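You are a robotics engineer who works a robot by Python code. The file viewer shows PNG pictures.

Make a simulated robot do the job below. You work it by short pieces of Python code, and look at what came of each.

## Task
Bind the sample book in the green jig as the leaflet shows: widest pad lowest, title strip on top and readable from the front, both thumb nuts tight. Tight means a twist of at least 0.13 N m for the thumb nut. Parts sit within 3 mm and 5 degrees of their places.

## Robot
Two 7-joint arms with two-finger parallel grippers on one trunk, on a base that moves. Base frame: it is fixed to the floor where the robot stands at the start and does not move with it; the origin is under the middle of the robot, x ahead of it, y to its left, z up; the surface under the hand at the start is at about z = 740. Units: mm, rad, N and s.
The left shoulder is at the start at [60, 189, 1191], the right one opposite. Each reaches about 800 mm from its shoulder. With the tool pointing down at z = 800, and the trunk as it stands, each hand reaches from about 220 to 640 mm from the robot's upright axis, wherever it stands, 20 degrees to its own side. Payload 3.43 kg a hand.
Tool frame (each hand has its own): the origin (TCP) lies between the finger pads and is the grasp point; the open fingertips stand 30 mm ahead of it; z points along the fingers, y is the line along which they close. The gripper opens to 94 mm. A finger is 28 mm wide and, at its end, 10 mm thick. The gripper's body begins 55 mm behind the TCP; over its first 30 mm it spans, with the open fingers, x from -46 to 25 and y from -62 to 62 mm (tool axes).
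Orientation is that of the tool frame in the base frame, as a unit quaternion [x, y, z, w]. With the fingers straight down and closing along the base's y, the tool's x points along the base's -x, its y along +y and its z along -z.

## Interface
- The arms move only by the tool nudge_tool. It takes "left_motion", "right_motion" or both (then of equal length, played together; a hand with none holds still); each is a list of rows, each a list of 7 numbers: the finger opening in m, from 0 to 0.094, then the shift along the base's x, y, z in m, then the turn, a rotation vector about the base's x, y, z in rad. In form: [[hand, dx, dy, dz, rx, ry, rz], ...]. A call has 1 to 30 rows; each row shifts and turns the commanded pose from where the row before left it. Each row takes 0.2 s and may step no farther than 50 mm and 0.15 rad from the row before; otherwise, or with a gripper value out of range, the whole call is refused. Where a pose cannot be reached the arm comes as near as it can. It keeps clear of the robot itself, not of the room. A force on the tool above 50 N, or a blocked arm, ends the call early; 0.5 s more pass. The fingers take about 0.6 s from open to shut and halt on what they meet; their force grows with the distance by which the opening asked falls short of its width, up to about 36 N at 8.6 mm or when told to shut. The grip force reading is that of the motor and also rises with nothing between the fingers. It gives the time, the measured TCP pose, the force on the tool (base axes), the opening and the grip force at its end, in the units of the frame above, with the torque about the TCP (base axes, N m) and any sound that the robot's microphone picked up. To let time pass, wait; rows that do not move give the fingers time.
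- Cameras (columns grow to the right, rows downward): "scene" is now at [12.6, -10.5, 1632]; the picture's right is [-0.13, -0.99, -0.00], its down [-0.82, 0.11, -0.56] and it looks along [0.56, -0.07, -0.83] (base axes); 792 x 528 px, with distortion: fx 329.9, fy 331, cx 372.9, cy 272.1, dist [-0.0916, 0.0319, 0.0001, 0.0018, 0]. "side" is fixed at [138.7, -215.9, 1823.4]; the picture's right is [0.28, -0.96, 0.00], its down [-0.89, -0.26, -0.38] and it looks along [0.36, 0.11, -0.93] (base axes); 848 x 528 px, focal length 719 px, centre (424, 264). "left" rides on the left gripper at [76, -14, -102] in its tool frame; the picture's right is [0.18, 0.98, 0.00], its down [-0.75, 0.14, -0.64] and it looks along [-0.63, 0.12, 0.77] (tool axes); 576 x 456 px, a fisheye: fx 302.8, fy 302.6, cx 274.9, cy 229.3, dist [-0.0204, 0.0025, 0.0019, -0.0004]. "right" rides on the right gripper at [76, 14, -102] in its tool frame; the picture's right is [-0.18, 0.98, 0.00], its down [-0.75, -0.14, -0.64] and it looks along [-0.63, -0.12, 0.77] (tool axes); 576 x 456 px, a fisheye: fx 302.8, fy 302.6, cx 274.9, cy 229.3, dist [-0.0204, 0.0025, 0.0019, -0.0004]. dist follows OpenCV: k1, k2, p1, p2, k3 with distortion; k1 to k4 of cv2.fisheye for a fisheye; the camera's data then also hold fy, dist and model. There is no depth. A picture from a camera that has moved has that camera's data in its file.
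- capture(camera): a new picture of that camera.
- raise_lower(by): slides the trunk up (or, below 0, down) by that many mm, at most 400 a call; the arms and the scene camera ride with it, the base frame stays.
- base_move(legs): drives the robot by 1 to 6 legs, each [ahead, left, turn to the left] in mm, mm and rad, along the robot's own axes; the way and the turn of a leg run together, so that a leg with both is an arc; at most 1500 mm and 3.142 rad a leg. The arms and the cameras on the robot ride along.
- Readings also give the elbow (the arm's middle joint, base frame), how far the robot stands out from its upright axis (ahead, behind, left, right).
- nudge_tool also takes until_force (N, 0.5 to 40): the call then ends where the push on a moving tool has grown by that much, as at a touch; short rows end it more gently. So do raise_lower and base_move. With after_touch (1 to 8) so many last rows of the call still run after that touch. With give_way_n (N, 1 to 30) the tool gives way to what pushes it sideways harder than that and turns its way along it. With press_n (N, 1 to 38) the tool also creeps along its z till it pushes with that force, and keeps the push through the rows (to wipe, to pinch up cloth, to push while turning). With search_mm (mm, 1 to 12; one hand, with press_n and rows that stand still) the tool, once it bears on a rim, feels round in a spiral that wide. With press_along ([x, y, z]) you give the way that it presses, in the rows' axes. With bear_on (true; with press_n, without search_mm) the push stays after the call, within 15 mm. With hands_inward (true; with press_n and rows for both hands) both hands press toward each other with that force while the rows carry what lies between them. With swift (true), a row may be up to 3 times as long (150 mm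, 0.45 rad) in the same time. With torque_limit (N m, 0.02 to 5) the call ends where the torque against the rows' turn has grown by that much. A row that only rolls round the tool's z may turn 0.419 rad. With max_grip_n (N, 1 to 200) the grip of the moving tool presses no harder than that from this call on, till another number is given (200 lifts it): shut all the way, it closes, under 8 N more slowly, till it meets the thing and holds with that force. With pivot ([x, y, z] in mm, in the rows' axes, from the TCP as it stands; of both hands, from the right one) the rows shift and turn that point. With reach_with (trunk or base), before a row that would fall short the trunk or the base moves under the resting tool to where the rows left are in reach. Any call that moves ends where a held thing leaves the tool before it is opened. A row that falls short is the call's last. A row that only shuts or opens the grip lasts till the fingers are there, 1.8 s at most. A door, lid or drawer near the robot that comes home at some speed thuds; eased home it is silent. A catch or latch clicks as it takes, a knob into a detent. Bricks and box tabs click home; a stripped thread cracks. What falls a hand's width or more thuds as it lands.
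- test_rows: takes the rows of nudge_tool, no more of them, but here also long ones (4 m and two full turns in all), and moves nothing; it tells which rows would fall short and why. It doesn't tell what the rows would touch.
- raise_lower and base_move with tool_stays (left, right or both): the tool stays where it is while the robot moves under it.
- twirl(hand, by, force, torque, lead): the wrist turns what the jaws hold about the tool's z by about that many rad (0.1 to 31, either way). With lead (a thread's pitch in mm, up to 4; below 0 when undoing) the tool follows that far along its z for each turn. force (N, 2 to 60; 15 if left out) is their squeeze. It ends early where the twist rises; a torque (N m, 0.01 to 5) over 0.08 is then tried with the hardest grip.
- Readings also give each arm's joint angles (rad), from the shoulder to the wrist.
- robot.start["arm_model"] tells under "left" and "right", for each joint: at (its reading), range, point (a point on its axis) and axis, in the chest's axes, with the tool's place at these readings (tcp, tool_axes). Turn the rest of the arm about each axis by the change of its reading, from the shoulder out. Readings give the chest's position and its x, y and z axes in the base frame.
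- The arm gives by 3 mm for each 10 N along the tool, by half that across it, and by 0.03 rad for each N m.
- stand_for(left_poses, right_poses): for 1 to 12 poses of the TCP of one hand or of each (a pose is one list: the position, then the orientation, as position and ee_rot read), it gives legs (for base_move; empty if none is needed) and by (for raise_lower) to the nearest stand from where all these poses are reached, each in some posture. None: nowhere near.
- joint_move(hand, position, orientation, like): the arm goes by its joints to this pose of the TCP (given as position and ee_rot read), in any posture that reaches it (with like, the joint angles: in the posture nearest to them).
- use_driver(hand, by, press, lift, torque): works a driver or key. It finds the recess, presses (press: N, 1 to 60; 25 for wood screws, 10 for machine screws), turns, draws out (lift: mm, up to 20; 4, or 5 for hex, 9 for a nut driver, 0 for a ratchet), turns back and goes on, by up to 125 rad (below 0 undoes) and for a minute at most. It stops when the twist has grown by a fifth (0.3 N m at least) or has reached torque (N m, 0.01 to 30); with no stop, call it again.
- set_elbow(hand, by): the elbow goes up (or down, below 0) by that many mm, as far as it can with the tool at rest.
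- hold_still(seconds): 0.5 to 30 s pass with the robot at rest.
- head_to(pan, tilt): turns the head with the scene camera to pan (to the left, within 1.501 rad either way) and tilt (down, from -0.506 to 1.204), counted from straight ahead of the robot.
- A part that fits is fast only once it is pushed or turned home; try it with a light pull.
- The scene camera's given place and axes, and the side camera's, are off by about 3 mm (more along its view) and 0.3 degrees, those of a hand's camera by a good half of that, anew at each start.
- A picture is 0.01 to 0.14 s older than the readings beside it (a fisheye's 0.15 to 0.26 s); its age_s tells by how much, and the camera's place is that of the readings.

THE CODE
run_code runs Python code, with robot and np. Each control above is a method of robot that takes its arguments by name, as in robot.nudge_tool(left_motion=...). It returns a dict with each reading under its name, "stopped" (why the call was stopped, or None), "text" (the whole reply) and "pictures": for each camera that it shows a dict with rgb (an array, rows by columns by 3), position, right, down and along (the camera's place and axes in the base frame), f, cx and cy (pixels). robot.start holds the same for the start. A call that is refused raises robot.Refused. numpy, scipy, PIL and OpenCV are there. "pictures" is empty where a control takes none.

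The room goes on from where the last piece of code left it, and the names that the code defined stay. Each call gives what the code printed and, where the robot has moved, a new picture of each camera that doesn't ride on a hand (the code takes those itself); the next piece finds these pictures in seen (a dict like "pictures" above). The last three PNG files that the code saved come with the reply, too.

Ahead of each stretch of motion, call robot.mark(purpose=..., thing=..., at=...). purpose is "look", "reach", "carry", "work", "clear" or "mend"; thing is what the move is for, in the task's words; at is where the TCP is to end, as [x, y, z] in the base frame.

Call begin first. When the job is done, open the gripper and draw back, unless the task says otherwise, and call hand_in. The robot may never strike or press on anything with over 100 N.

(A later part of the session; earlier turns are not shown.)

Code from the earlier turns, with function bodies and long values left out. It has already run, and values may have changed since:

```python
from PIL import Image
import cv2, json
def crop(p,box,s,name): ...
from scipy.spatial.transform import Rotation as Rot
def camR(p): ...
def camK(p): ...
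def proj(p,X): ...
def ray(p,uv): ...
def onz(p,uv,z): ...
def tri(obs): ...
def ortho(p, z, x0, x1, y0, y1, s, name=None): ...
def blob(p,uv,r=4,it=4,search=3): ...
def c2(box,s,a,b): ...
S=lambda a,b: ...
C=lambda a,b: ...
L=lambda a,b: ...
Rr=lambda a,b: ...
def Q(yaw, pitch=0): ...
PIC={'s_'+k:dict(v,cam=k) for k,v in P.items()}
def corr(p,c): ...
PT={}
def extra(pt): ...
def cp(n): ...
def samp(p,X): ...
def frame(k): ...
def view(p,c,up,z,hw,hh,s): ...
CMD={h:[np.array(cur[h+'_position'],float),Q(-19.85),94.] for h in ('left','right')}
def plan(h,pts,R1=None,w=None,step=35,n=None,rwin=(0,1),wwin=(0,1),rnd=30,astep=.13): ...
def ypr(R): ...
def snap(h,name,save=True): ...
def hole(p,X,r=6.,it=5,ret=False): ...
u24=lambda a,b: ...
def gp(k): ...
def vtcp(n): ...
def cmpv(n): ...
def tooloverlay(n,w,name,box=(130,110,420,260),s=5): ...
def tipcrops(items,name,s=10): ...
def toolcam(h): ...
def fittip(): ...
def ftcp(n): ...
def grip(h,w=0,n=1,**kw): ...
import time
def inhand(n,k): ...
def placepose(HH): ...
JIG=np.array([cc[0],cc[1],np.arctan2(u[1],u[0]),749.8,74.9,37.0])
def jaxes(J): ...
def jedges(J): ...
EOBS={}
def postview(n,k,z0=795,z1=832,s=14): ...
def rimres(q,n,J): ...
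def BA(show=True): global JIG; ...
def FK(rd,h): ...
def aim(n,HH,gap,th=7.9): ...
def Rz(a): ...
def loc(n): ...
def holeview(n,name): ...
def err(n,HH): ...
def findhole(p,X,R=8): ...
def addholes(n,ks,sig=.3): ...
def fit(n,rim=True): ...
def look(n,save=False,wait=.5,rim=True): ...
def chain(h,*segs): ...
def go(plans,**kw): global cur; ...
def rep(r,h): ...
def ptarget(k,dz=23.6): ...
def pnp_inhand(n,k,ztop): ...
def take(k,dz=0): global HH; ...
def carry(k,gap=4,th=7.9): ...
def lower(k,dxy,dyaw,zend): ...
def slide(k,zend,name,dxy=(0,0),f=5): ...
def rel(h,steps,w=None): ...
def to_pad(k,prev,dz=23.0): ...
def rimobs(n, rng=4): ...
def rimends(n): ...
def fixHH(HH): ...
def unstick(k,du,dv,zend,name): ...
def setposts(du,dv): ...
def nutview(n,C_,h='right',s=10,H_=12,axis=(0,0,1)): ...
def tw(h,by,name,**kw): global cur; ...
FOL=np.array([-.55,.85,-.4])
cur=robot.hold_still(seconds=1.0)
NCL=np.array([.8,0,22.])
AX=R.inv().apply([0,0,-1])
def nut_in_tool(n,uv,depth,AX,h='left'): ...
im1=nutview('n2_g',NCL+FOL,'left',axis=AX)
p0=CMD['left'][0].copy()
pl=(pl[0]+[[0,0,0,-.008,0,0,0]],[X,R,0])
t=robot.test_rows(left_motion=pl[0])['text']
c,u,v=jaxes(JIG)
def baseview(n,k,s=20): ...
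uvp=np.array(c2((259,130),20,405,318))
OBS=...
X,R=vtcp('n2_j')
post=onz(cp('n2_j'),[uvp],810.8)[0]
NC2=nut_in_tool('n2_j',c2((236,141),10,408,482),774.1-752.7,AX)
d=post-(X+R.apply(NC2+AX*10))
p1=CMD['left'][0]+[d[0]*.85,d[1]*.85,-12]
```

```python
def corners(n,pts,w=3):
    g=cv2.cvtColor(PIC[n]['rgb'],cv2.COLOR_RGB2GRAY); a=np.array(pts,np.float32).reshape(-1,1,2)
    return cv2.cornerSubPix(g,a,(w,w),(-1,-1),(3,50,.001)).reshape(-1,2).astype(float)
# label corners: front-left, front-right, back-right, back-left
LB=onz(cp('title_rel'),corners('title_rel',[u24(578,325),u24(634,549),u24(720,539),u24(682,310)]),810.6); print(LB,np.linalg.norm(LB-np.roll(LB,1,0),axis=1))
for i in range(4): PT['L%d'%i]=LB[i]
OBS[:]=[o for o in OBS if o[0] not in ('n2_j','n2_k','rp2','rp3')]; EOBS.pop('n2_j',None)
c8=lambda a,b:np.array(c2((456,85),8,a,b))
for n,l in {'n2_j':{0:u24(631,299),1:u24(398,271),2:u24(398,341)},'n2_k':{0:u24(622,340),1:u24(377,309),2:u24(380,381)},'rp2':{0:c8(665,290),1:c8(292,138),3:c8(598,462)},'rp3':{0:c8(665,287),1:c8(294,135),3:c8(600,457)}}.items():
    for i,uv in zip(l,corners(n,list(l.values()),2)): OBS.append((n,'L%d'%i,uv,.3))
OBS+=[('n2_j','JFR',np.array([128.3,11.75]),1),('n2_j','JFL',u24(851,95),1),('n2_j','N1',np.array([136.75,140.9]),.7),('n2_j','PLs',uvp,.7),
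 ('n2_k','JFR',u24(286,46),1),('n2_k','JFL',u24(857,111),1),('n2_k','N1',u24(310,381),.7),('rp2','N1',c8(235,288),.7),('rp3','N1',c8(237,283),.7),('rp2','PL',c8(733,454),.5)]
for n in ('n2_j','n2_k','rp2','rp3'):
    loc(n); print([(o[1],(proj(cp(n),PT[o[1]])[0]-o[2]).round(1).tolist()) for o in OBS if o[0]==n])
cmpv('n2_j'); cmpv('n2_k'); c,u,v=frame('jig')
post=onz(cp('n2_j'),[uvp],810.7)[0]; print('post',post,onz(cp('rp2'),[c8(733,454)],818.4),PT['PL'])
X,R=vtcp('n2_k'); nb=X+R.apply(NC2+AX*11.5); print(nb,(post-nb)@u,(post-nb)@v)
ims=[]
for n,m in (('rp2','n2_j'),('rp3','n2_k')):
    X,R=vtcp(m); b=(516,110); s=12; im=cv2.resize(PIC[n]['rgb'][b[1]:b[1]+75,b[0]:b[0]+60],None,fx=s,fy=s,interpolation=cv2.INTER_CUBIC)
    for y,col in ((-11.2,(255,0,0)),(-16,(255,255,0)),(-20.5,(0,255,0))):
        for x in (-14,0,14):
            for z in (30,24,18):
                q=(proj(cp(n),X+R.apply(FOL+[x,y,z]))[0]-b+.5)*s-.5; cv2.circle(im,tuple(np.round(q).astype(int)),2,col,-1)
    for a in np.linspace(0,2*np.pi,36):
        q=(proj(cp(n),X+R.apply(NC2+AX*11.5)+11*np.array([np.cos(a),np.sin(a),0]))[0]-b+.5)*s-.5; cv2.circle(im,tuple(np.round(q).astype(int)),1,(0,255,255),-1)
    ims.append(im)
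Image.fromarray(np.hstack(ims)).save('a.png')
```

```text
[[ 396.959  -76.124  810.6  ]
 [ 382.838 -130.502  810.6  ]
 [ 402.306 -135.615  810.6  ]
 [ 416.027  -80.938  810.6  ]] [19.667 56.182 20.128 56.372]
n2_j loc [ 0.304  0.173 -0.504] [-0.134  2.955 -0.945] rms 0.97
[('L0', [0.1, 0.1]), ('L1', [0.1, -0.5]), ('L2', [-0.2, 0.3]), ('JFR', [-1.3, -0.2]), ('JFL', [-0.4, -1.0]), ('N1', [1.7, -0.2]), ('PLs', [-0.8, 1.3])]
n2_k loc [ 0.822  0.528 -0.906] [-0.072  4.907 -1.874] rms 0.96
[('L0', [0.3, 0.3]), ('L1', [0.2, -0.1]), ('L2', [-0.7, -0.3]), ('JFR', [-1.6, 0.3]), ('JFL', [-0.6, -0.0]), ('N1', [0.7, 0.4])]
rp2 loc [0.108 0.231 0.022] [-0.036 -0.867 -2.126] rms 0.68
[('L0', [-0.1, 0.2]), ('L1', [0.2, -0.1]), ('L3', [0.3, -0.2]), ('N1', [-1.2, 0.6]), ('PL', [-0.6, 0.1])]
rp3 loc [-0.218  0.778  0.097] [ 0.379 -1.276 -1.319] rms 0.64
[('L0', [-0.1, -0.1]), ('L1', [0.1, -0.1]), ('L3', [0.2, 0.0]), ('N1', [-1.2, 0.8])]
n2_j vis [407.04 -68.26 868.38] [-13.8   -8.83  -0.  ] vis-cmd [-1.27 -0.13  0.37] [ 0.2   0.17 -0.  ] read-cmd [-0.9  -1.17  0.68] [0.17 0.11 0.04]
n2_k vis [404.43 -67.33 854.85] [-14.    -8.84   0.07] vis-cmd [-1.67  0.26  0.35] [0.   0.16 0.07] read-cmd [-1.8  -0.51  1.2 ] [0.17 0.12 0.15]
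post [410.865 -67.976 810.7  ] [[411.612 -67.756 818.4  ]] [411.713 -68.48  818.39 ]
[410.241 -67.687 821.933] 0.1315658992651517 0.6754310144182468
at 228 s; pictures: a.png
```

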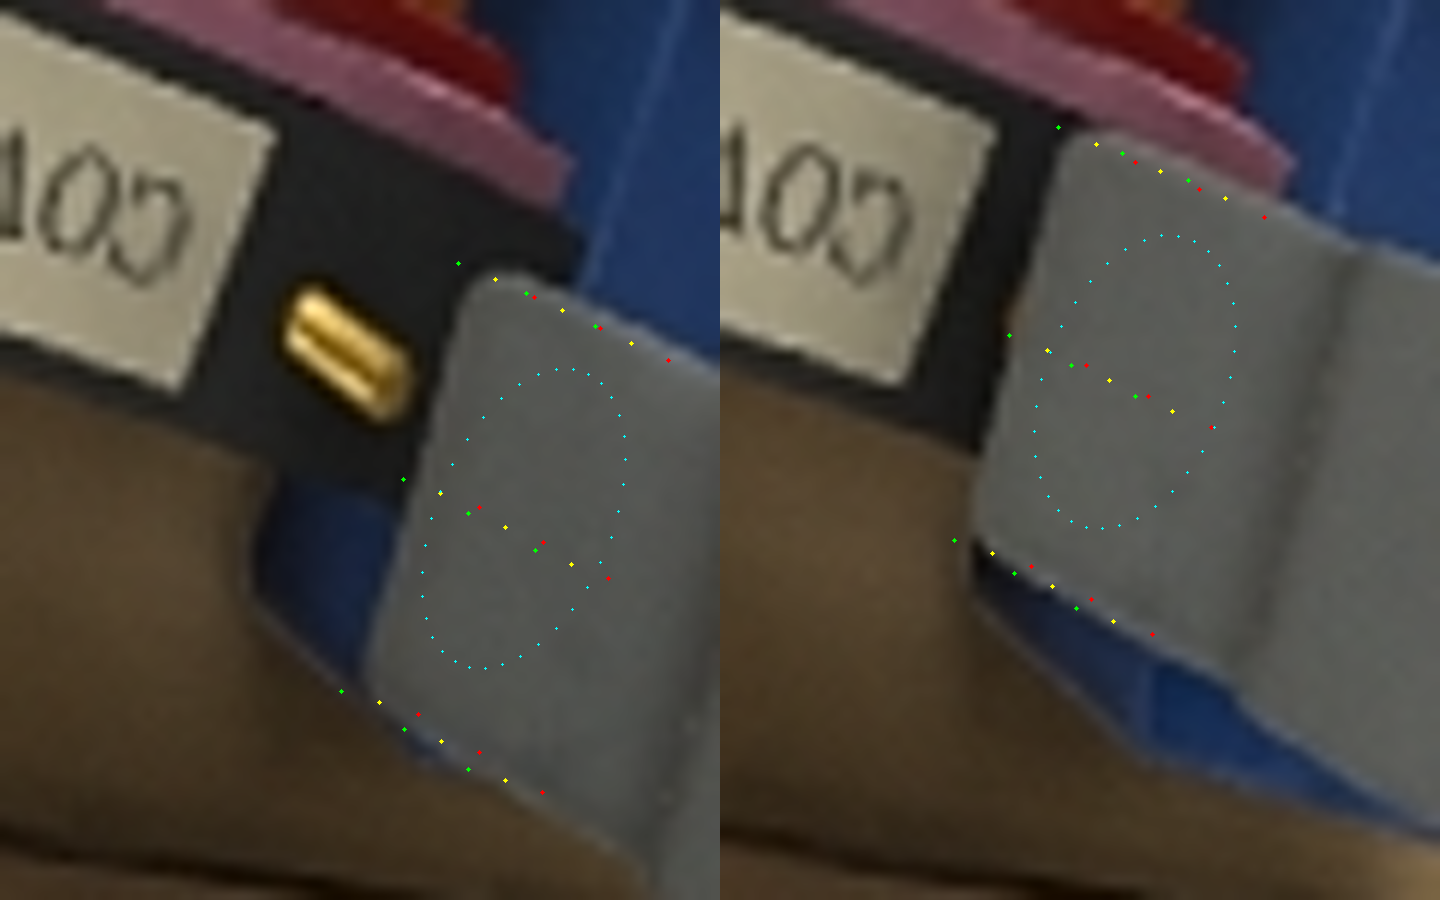

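```python
robot.mark(purpose='work',thing='second thumb nut',at=[406,-68,849])
r=go({'left':rel('left',[(.05,.6,-.6),(.05,.5,-.5),(0,.4,-.4),(0,.4,-.5),(0,0,-1.2),(0,0,-1.5),(0,0,-1.5),(0,0,-1.2),(0,0,-1.)])},until_force=5)
time.sleep(.5); snap('left','n2_l'); cmpv('n2_l'); snap('right','rp4',False)
Image.fromarray(nutview('n2_l',NC2,'left',axis=AX)).save('a.png'); crop(PIC['rp4'],(456,85,576,205),8,'b.png')
```

```text
left t 230.0 stop None pos [405.9 -68.2 848.4] cmd [407.9 -68.1 846.1] ypr [-13.71  -8.89   0.03] F [0.2, -0.4, 2.2] T [0.0, 0.05, 0.06] w 20.0 g 21.2 chest 1101.6
n2_l vis [405.71 -68.73 846.53] [-13.57  -8.76  -0.02] vis-cmd [-2.21 -0.59  0.43] [ 0.43  0.24 -0.02] read-cmd [-2.02 -0.06  2.3 ] [0.29 0.11 0.03]
n2_l (236, 143)
at 230 s; pictures: scene, side, n2_l.png, a.png, b.png
```

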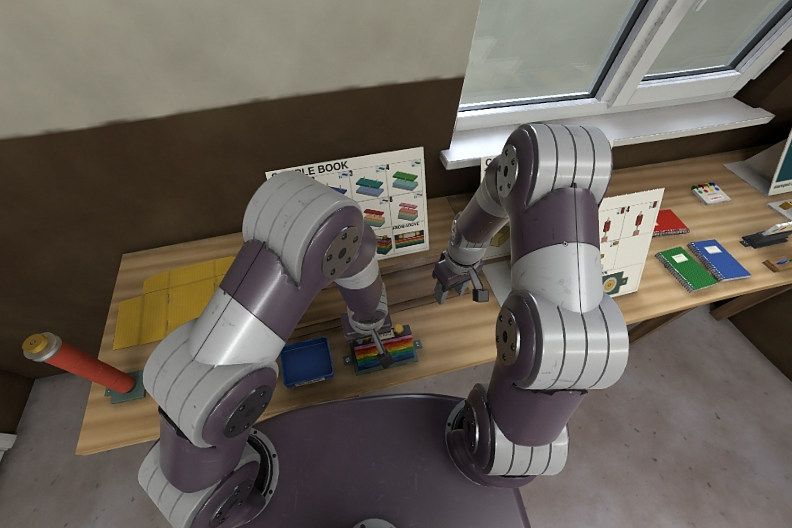

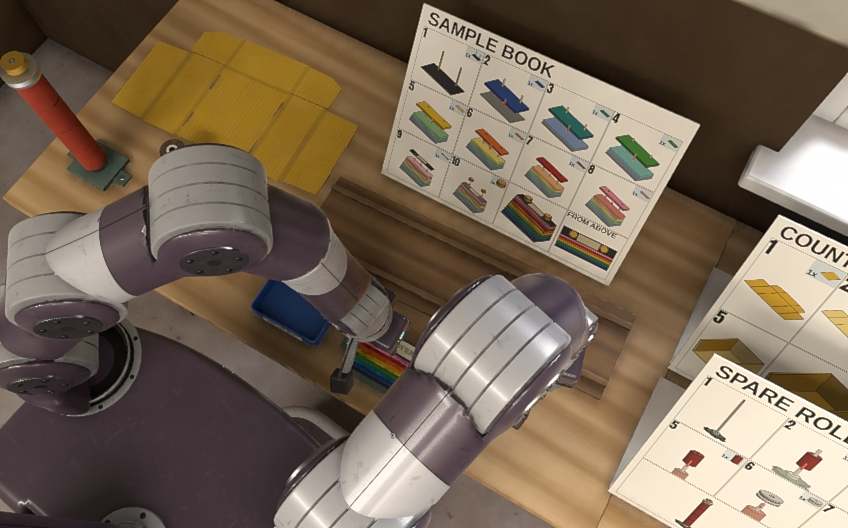

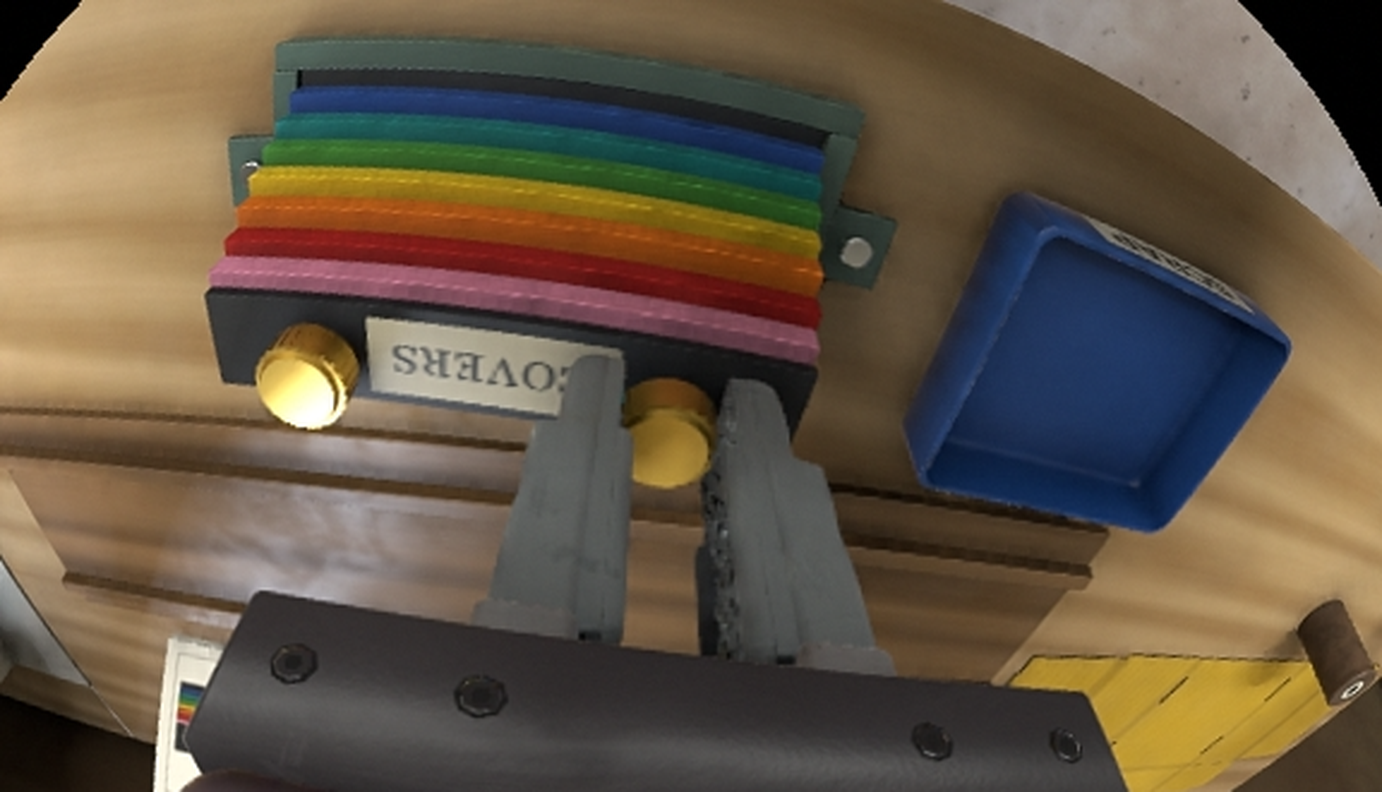

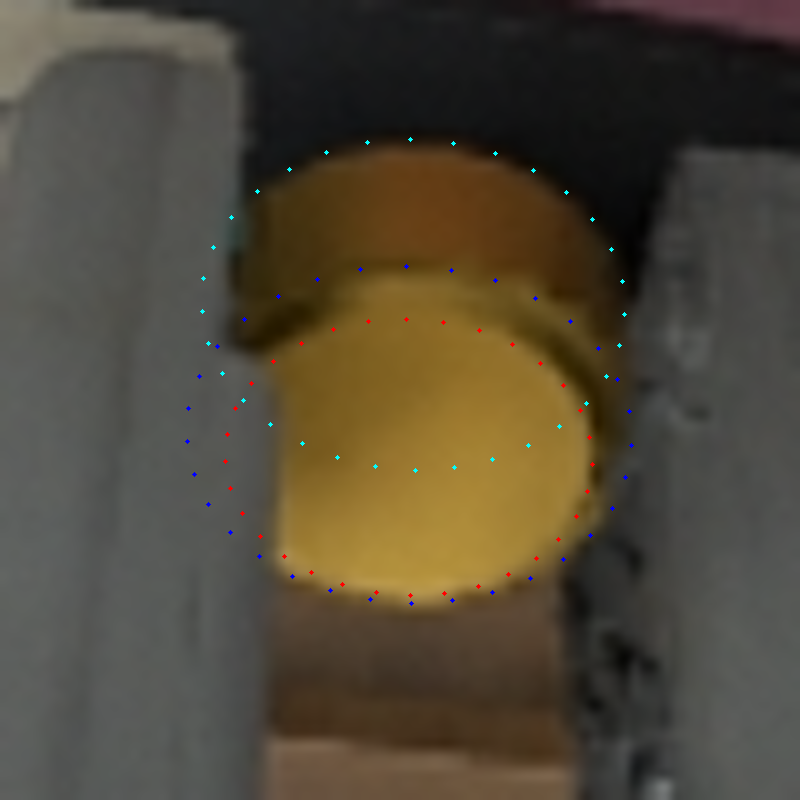

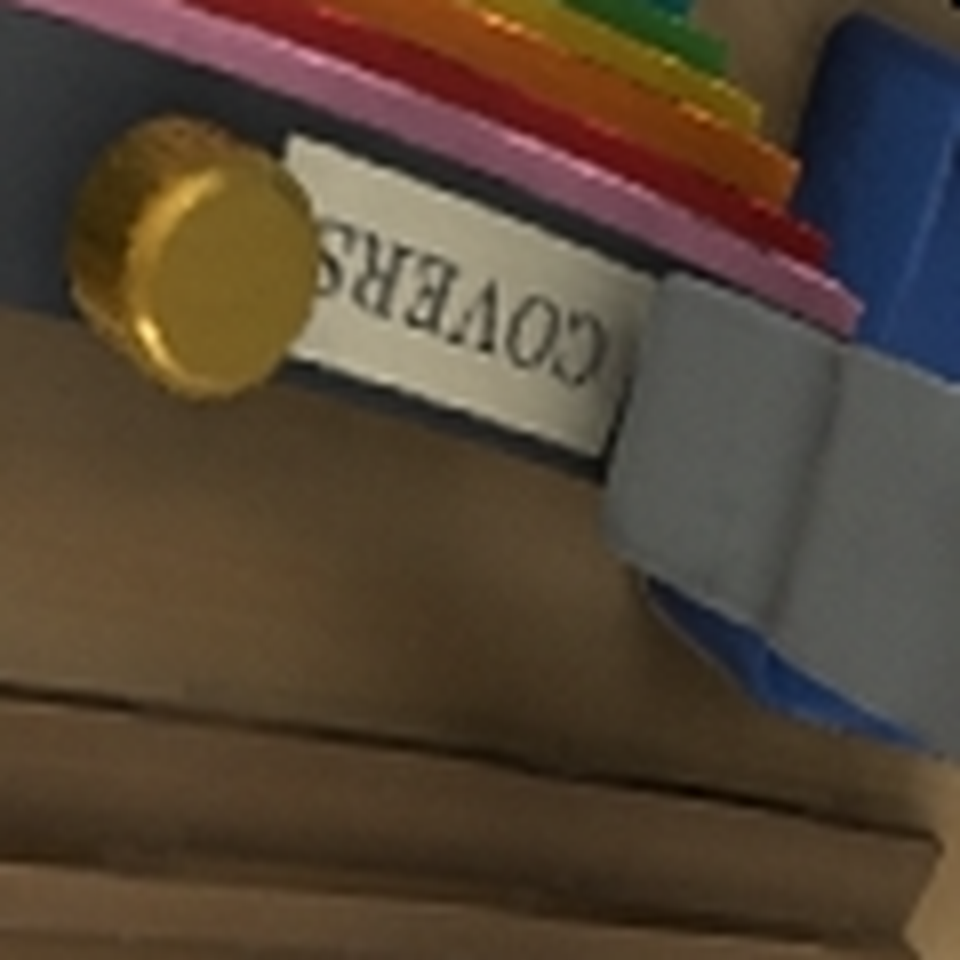

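```python
X=np.array([405.8,-68.4,847.5]); R=Q(-13.7,8.85); top=X+R.apply(NC2); R0=Q(-14); Xn=top-R0.apply(FOL+[0,0,20.4]); print(top,Xn)
tgt=Xn-np.array([-1.3,-.2,.7])
rows=[[.032,0,0,0,0,0,0]]; CMD['left'][2]=32
pl=plan('left',tgt,R0,32,n=3); go({'left':(rows+pl[0],pl[1])},max_grip_n=200)
time.sleep(.6); snap('left','n2_m'); cmpv('n2_m'); snap('right','rp5',False)
Image.fromarray(nutview('n2_m',FOL+[0,0,20.4],'left')).save('a.png'); crop(PIC['rp5'],(456,85,576,205),8,'b.png'); print(cur['left_joint angles'])
```

```text
[411.642 -68.707 826.084] [410.903 -69.399 846.084]
left t 231.3 stop None pos [410.5 -69.4 847. ] cmd [412.2 -69.2 845.4] ypr [-13.55  -0.09   0.24] F [0.3, 0.0, 0.0] T [0.01, 0.01, -0.01] w 31.5 g 0.0 chest 1101.5
n2_m vis [410.95 -70.01 845.29] [-13.51  -0.1    0.27] vis-cmd [-1.26 -0.81 -0.1 ] [ 0.49 -0.1   0.27] read-cmd [-1.7  -0.2   1.62] [ 0.45 -0.09  0.24]
n2_m (236, 142)
[-0.693, 0.803, -0.07, 2.164, -0.016, 0.243, 0.815]
at 231 s; pictures: scene, side, n2_m.png, a.png, b.png
```

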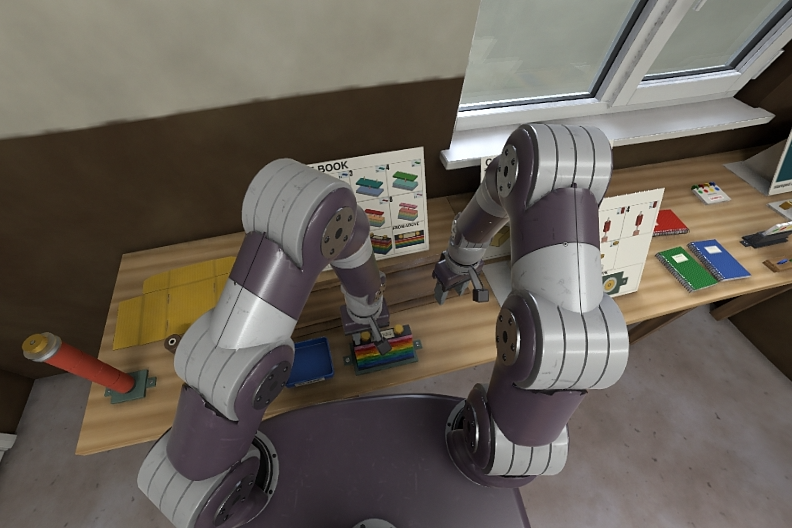

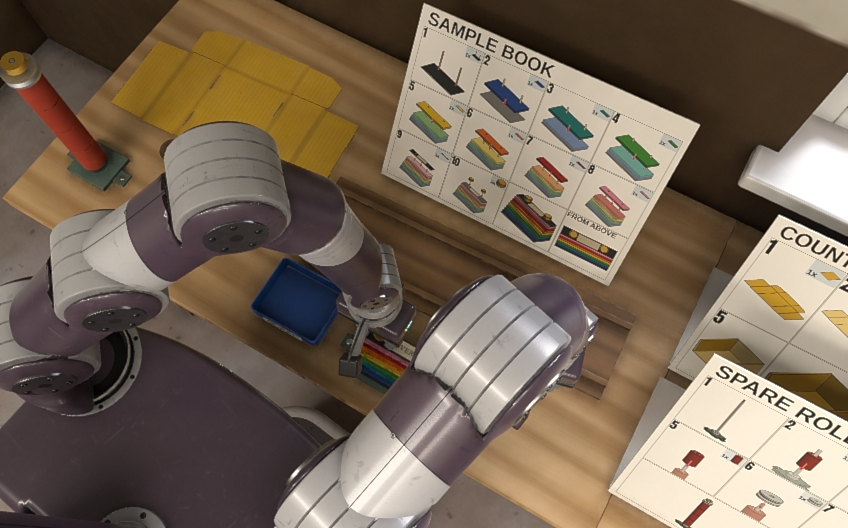

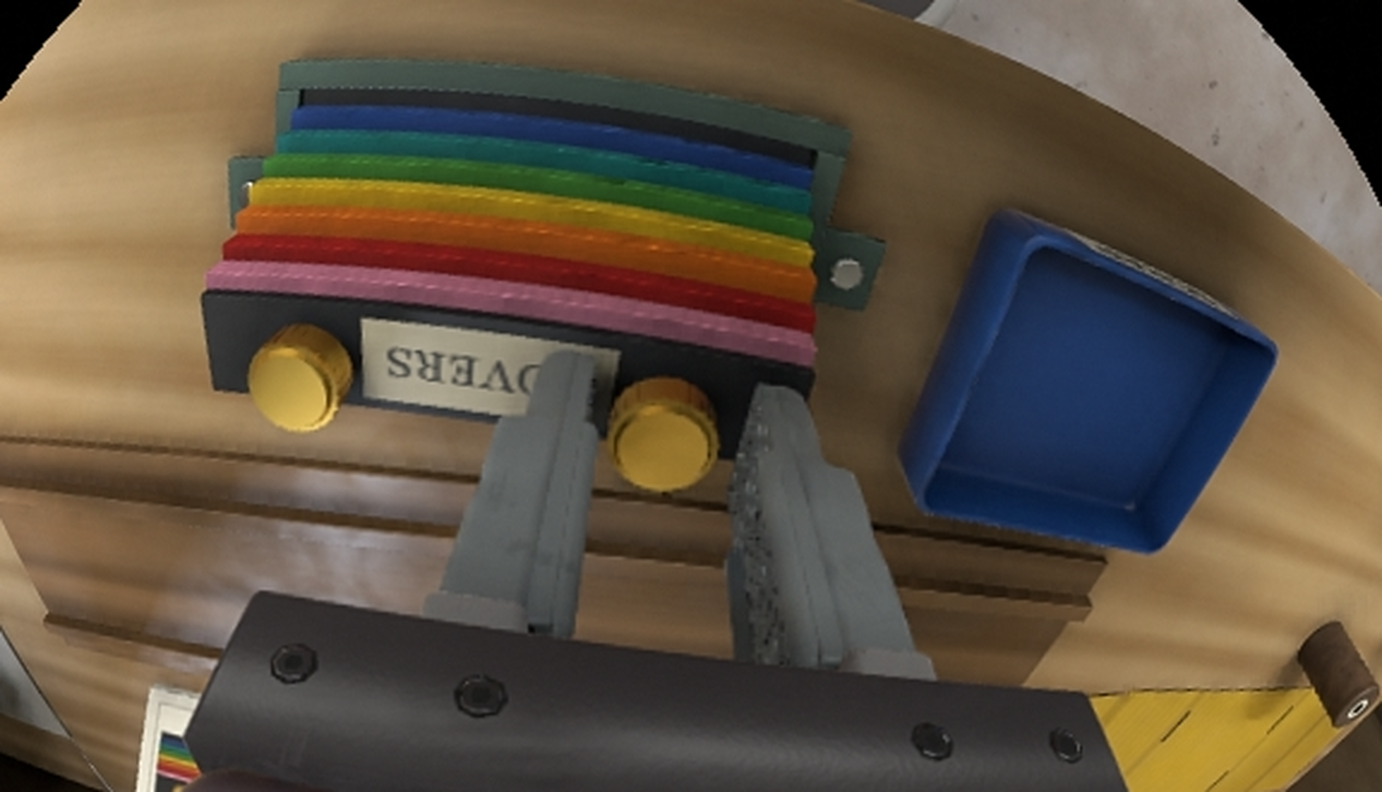

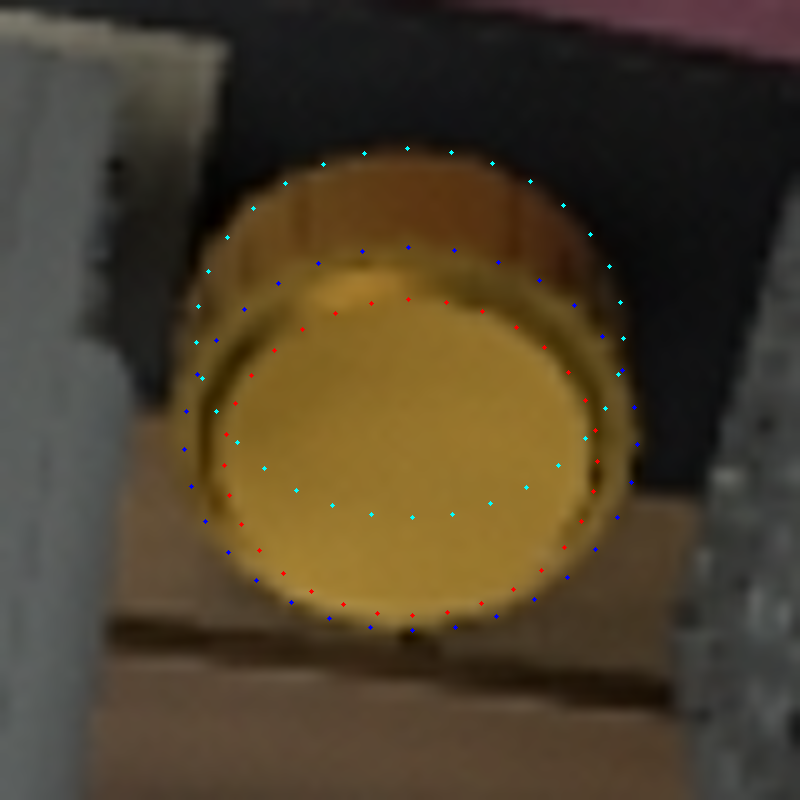

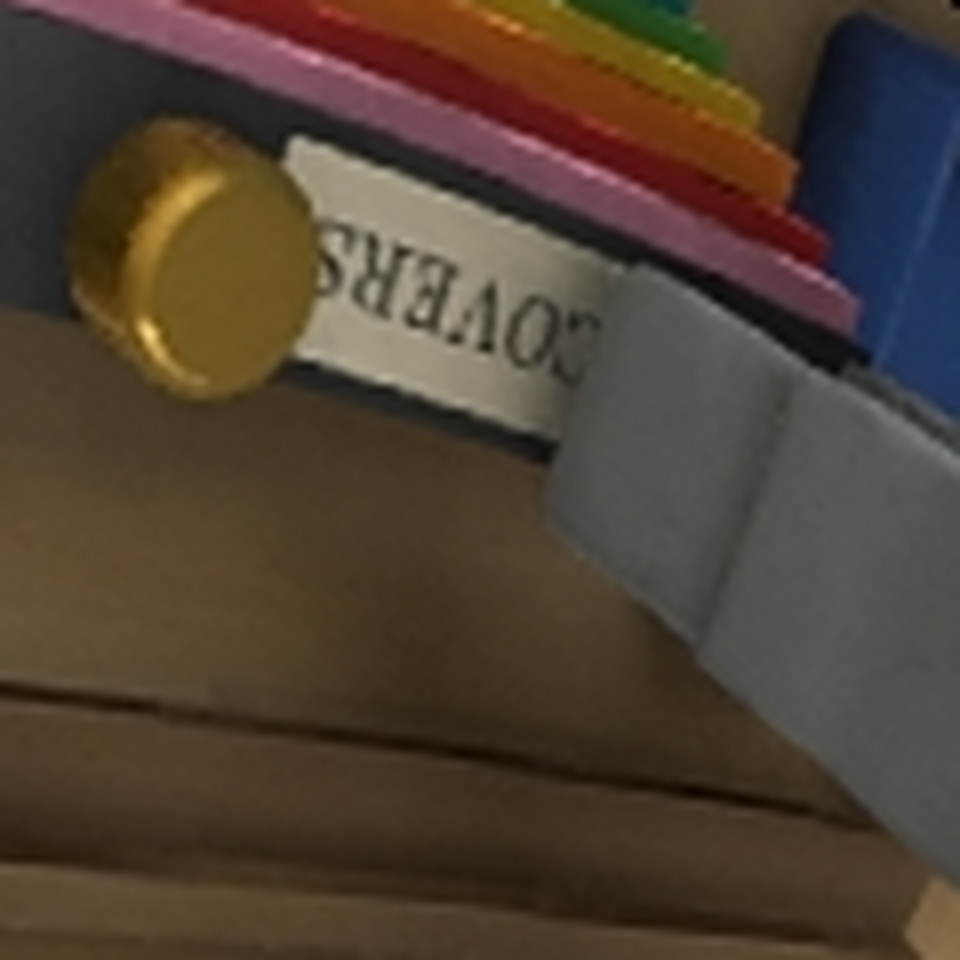

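```python
robot.mark(purpose='work',thing='second thumb nut',at=[411,-69,843])
tw('left',31,'n2_t',force=15,torque=.2,lead=.8); snap('right','rp6',False)
Image.fromarray(nutview('n2_t',FOL+[0,0,23.4],'left')).save('a.png'); crop(PIC['rp6'],(376,0,576,205),5,'b.png')
```

```text
left t 297.5 stop None pos [413.1 -69.6 843.8] cmd [412.2 -69.2 845.4] ypr [-106.68    0.92   -0.46] F [0.2, -0.4, -0.1] T [0.01, -0.02, 0.01] w 31.4 g 0.1 chest 1101.5
   >> fingers rolled: 26.738
   >> strokes: 11
n2_t (236, 139)
at 298 s; pictures: scene, side, n2_t.png, a.png, b.png
```

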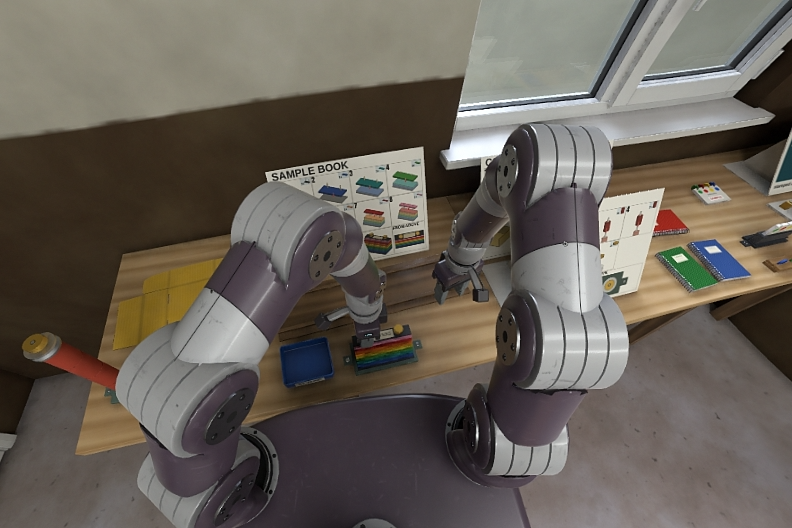

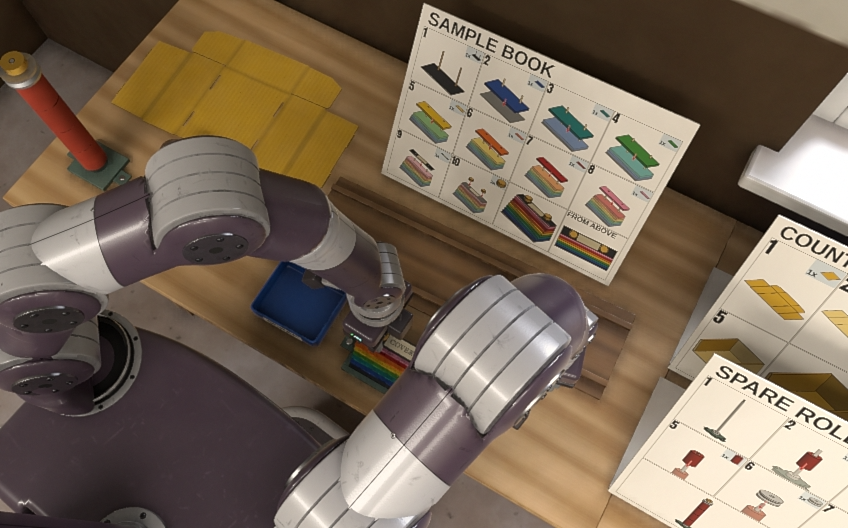

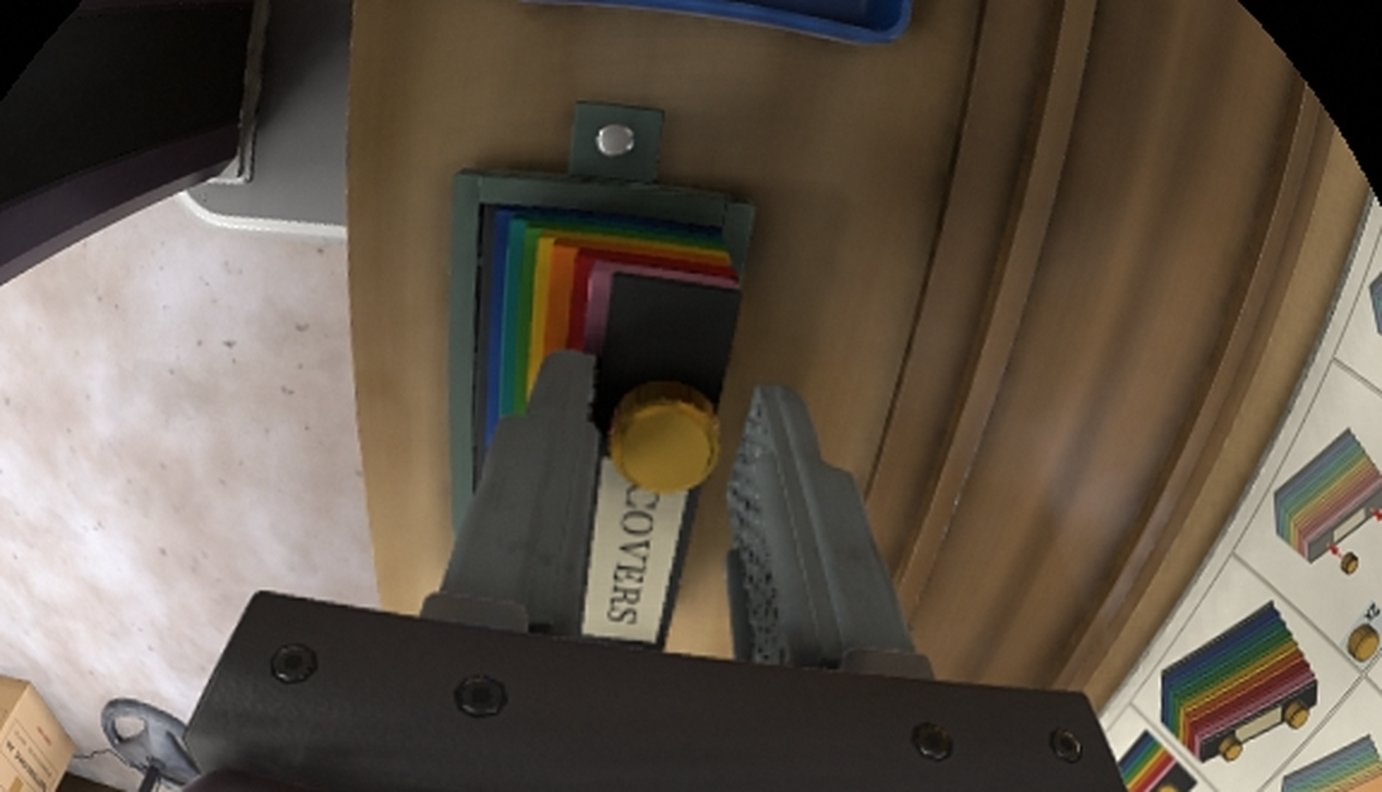

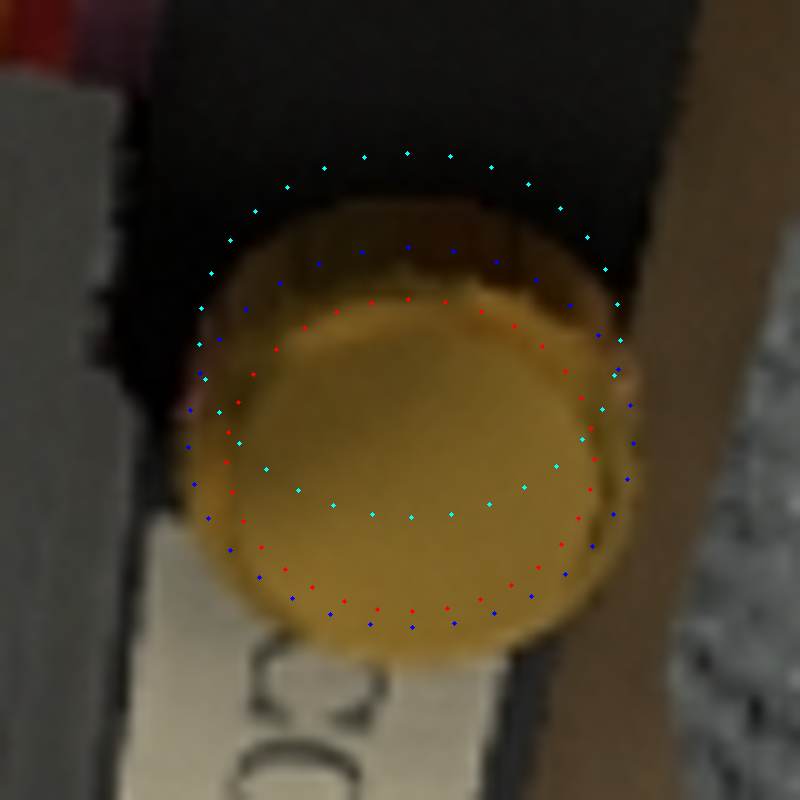

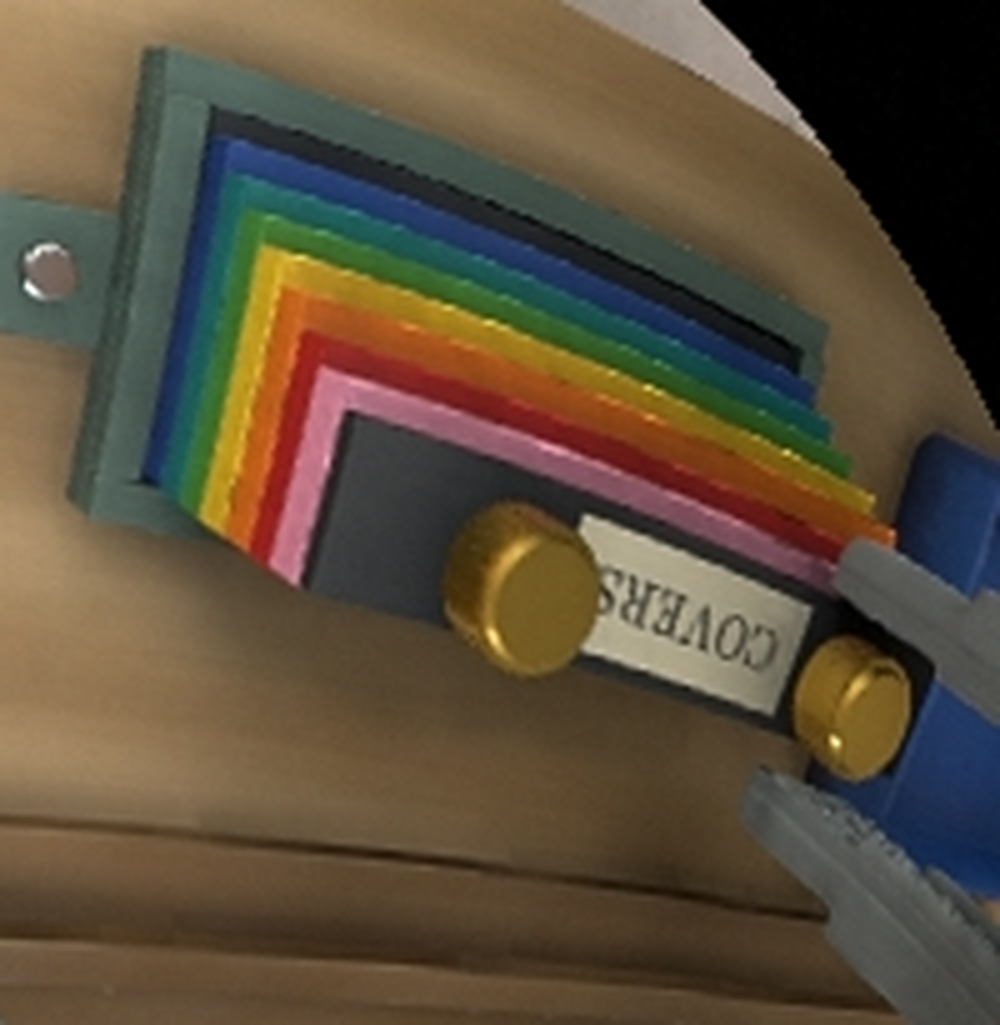

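```python
r=tw('left',9,'n2_t2',force=15,torque=.2,lead=.8); snap('right','rp7',False); print(r['text'][-400:])
crop(PIC['rp7'],(376,0,576,205),5,'b.png')
```

```text
left t 317.6 stop the twist at the wrist rose to the torque asked for pos [413.6 -69.7 844.8] cmd [412.2 -69.2 845.4] ypr [-14.7    0.88   0.58] F [-1.0, 0.7, -0.7] T [0.01, -0.01, 0.01] w 32.4 g 0.0 chest 1101.5
   >> fingers rolled: 2.566
   >> strokes: 5
, -220.6, 1328.3]
trunk travel left (down, up): [-674.0, 316.0]
robot x, y, heading: [113.5, 72.0, -0.347]
stands out: [440.0, 265.0, 280.0, 294.0]
chest position: [114.4, 69.1, 1101.5]
chest axes: [[0.9408, -0.339, -0.0014], [0.339, 0.9408, 0.0008], [0.0011, -0.0013, 1.0]]
head pan, tilt: [-0.127, 0.974]
fingers rolled: 2.566
strokes: 5
stopped: the twist at the wrist rose to the torque asked for
at 318 s; pictures: scene, side, n2_t2.png, b.png
```

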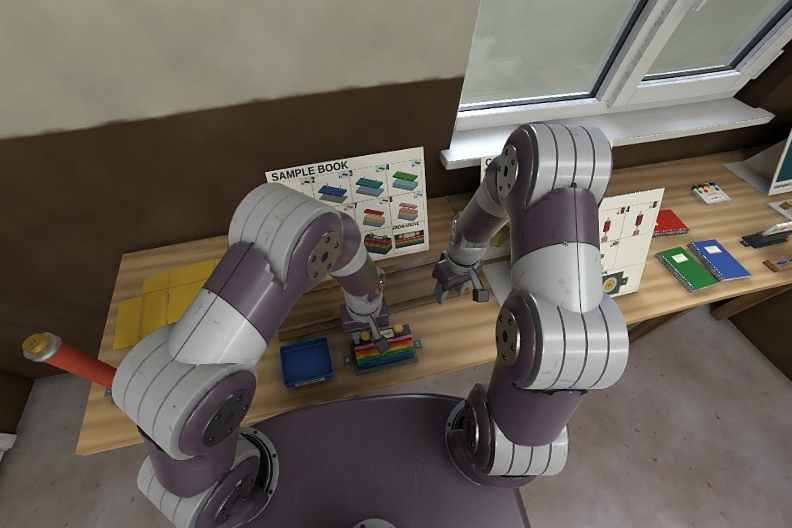

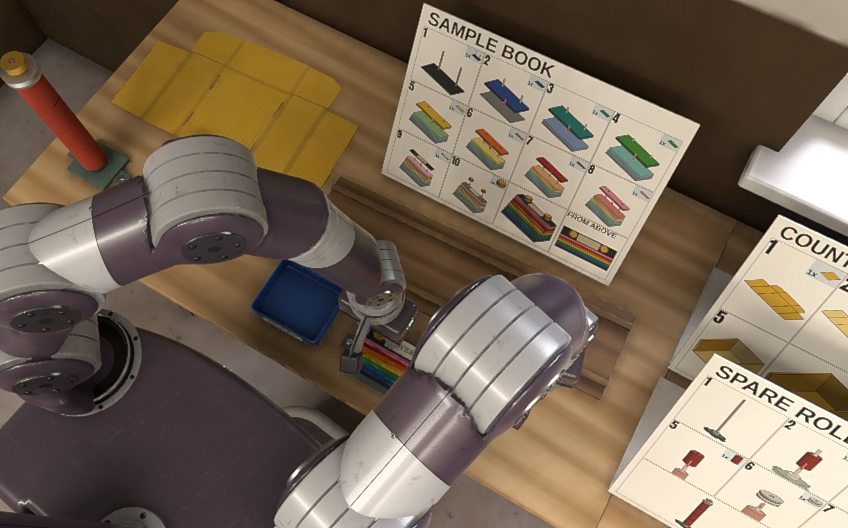

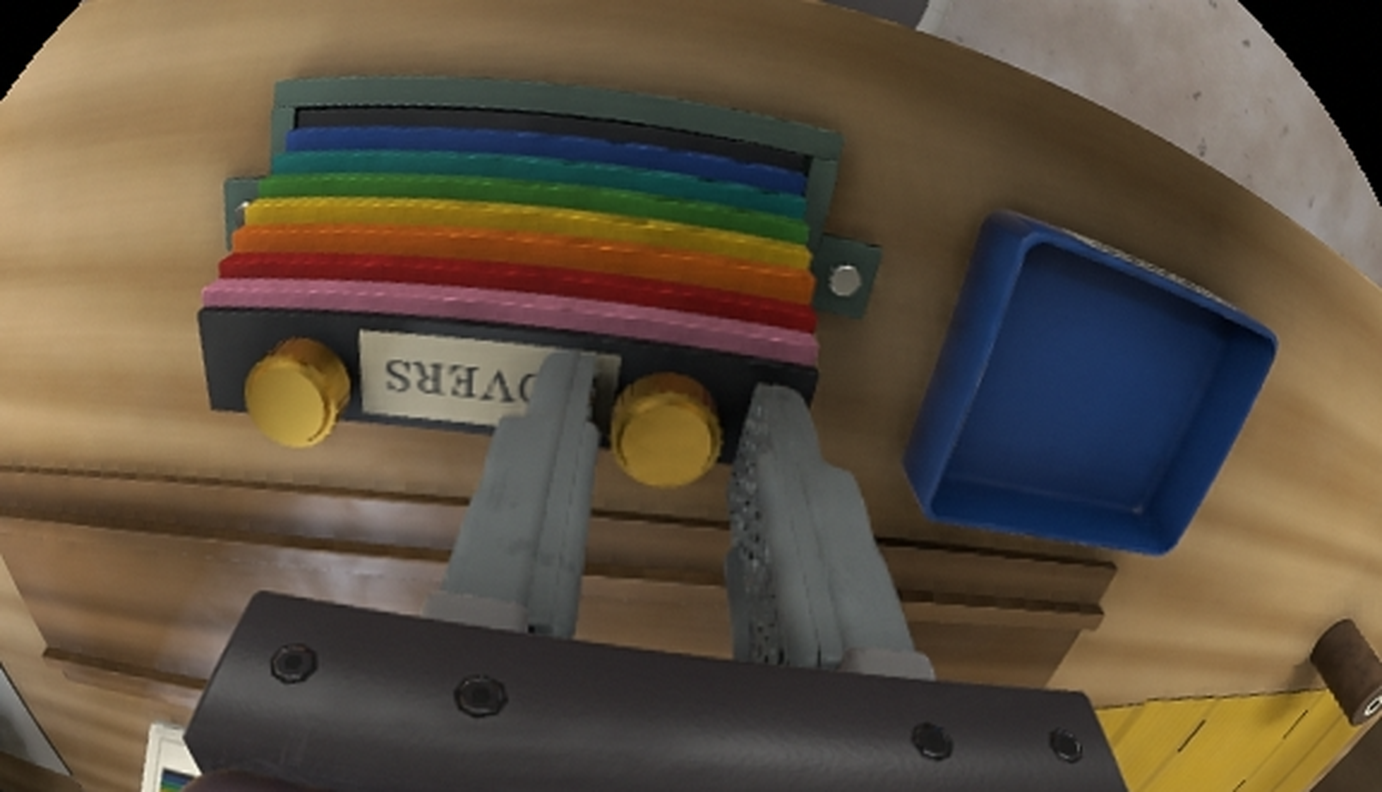

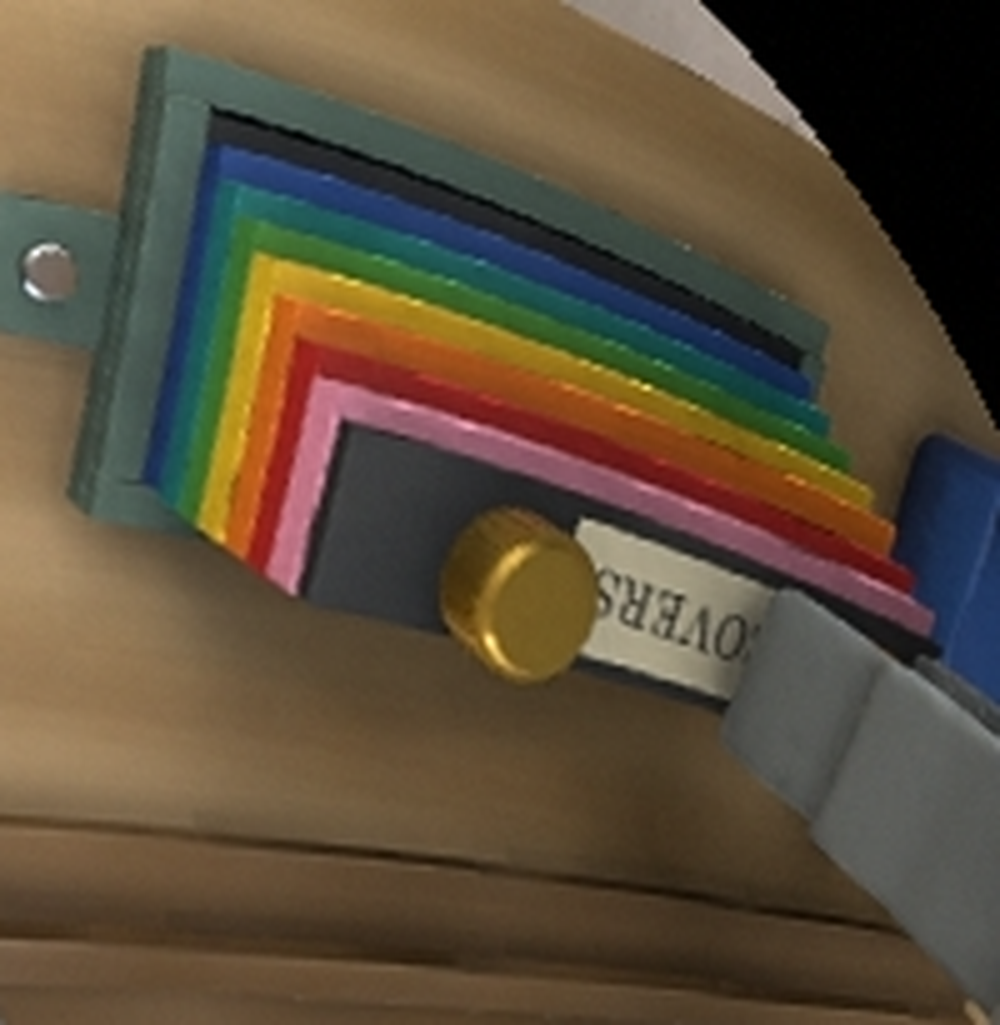

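```python
Rn=Rot.from_quat(cur['left_ee_rot']); Xn=np.array(cur['left_position'],float); A_=Rn.inv().apply([0,0,-1])
for dep in (20,21,22):
    a=nut_in_tool('n2_t2',u24(666,446),dep,A_); b=nut_in_tool('n2_t2',u24(287,409),dep,A_); print(dep,a,b,np.linalg.norm(a-b))
a=nut_in_tool('n2_t2',u24(666,446),21,A_); b=nut_in_tool('n2_t2',u24(287,409),21,A_); b=a+(b-a)*80/np.linalg.norm(b-a)
R0=Q(-14.5); d=Rn.apply(b)-R0.apply(FOL+[0,0,21.6]); print(d)
CMD['left']=[Xn,Rn,32.4]
pl=plan('left',[Xn+[0,0,24],Xn+d+[0,0,24],Xn+d],R0,38,step=18,rnd=12,wwin=(0,.1)); t=robot.test_rows(left_motion=pl[0])['text']; print(len(pl[0]),t); assert t.startswith('every')
robot.mark(purpose='reach',thing='thumb nut',at=[float(x) for x in Xn+d])
go({'left':pl}); time.sleep(.6); snap('left','n1_c')
Image.fromarray(nutview('n1_c',FOL+[0,0,21.6],'left')).save('a.png')
```

```text
20 [ 0.735  0.91  20.024] [ -1.795 -79.291  19.174] 80.24516442354766
21 [ 0.136  1.029 21.016] [ -2.415 -79.814  20.16 ] 80.88809083707771
22 [-0.463  1.148 22.008] [ -3.035 -80.337  21.145] 81.5310172506078
[-18.725 -77.351   0.2  ]
8 every row is in reach
left t 320.1 stop None pos [ 393.5 -147.6  844.6] cmd [ 394.9 -147.1  845. ] ypr [-14.7    0.03   0.23] F [0.3, -0.3, -0.1] T [-0.01, -0.01, 0.0] w 38.7 g 0.0 chest 1101.5
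n1_c (236, 141)
at 320 s; pictures: scene, side, n1_c.png, a.png
```

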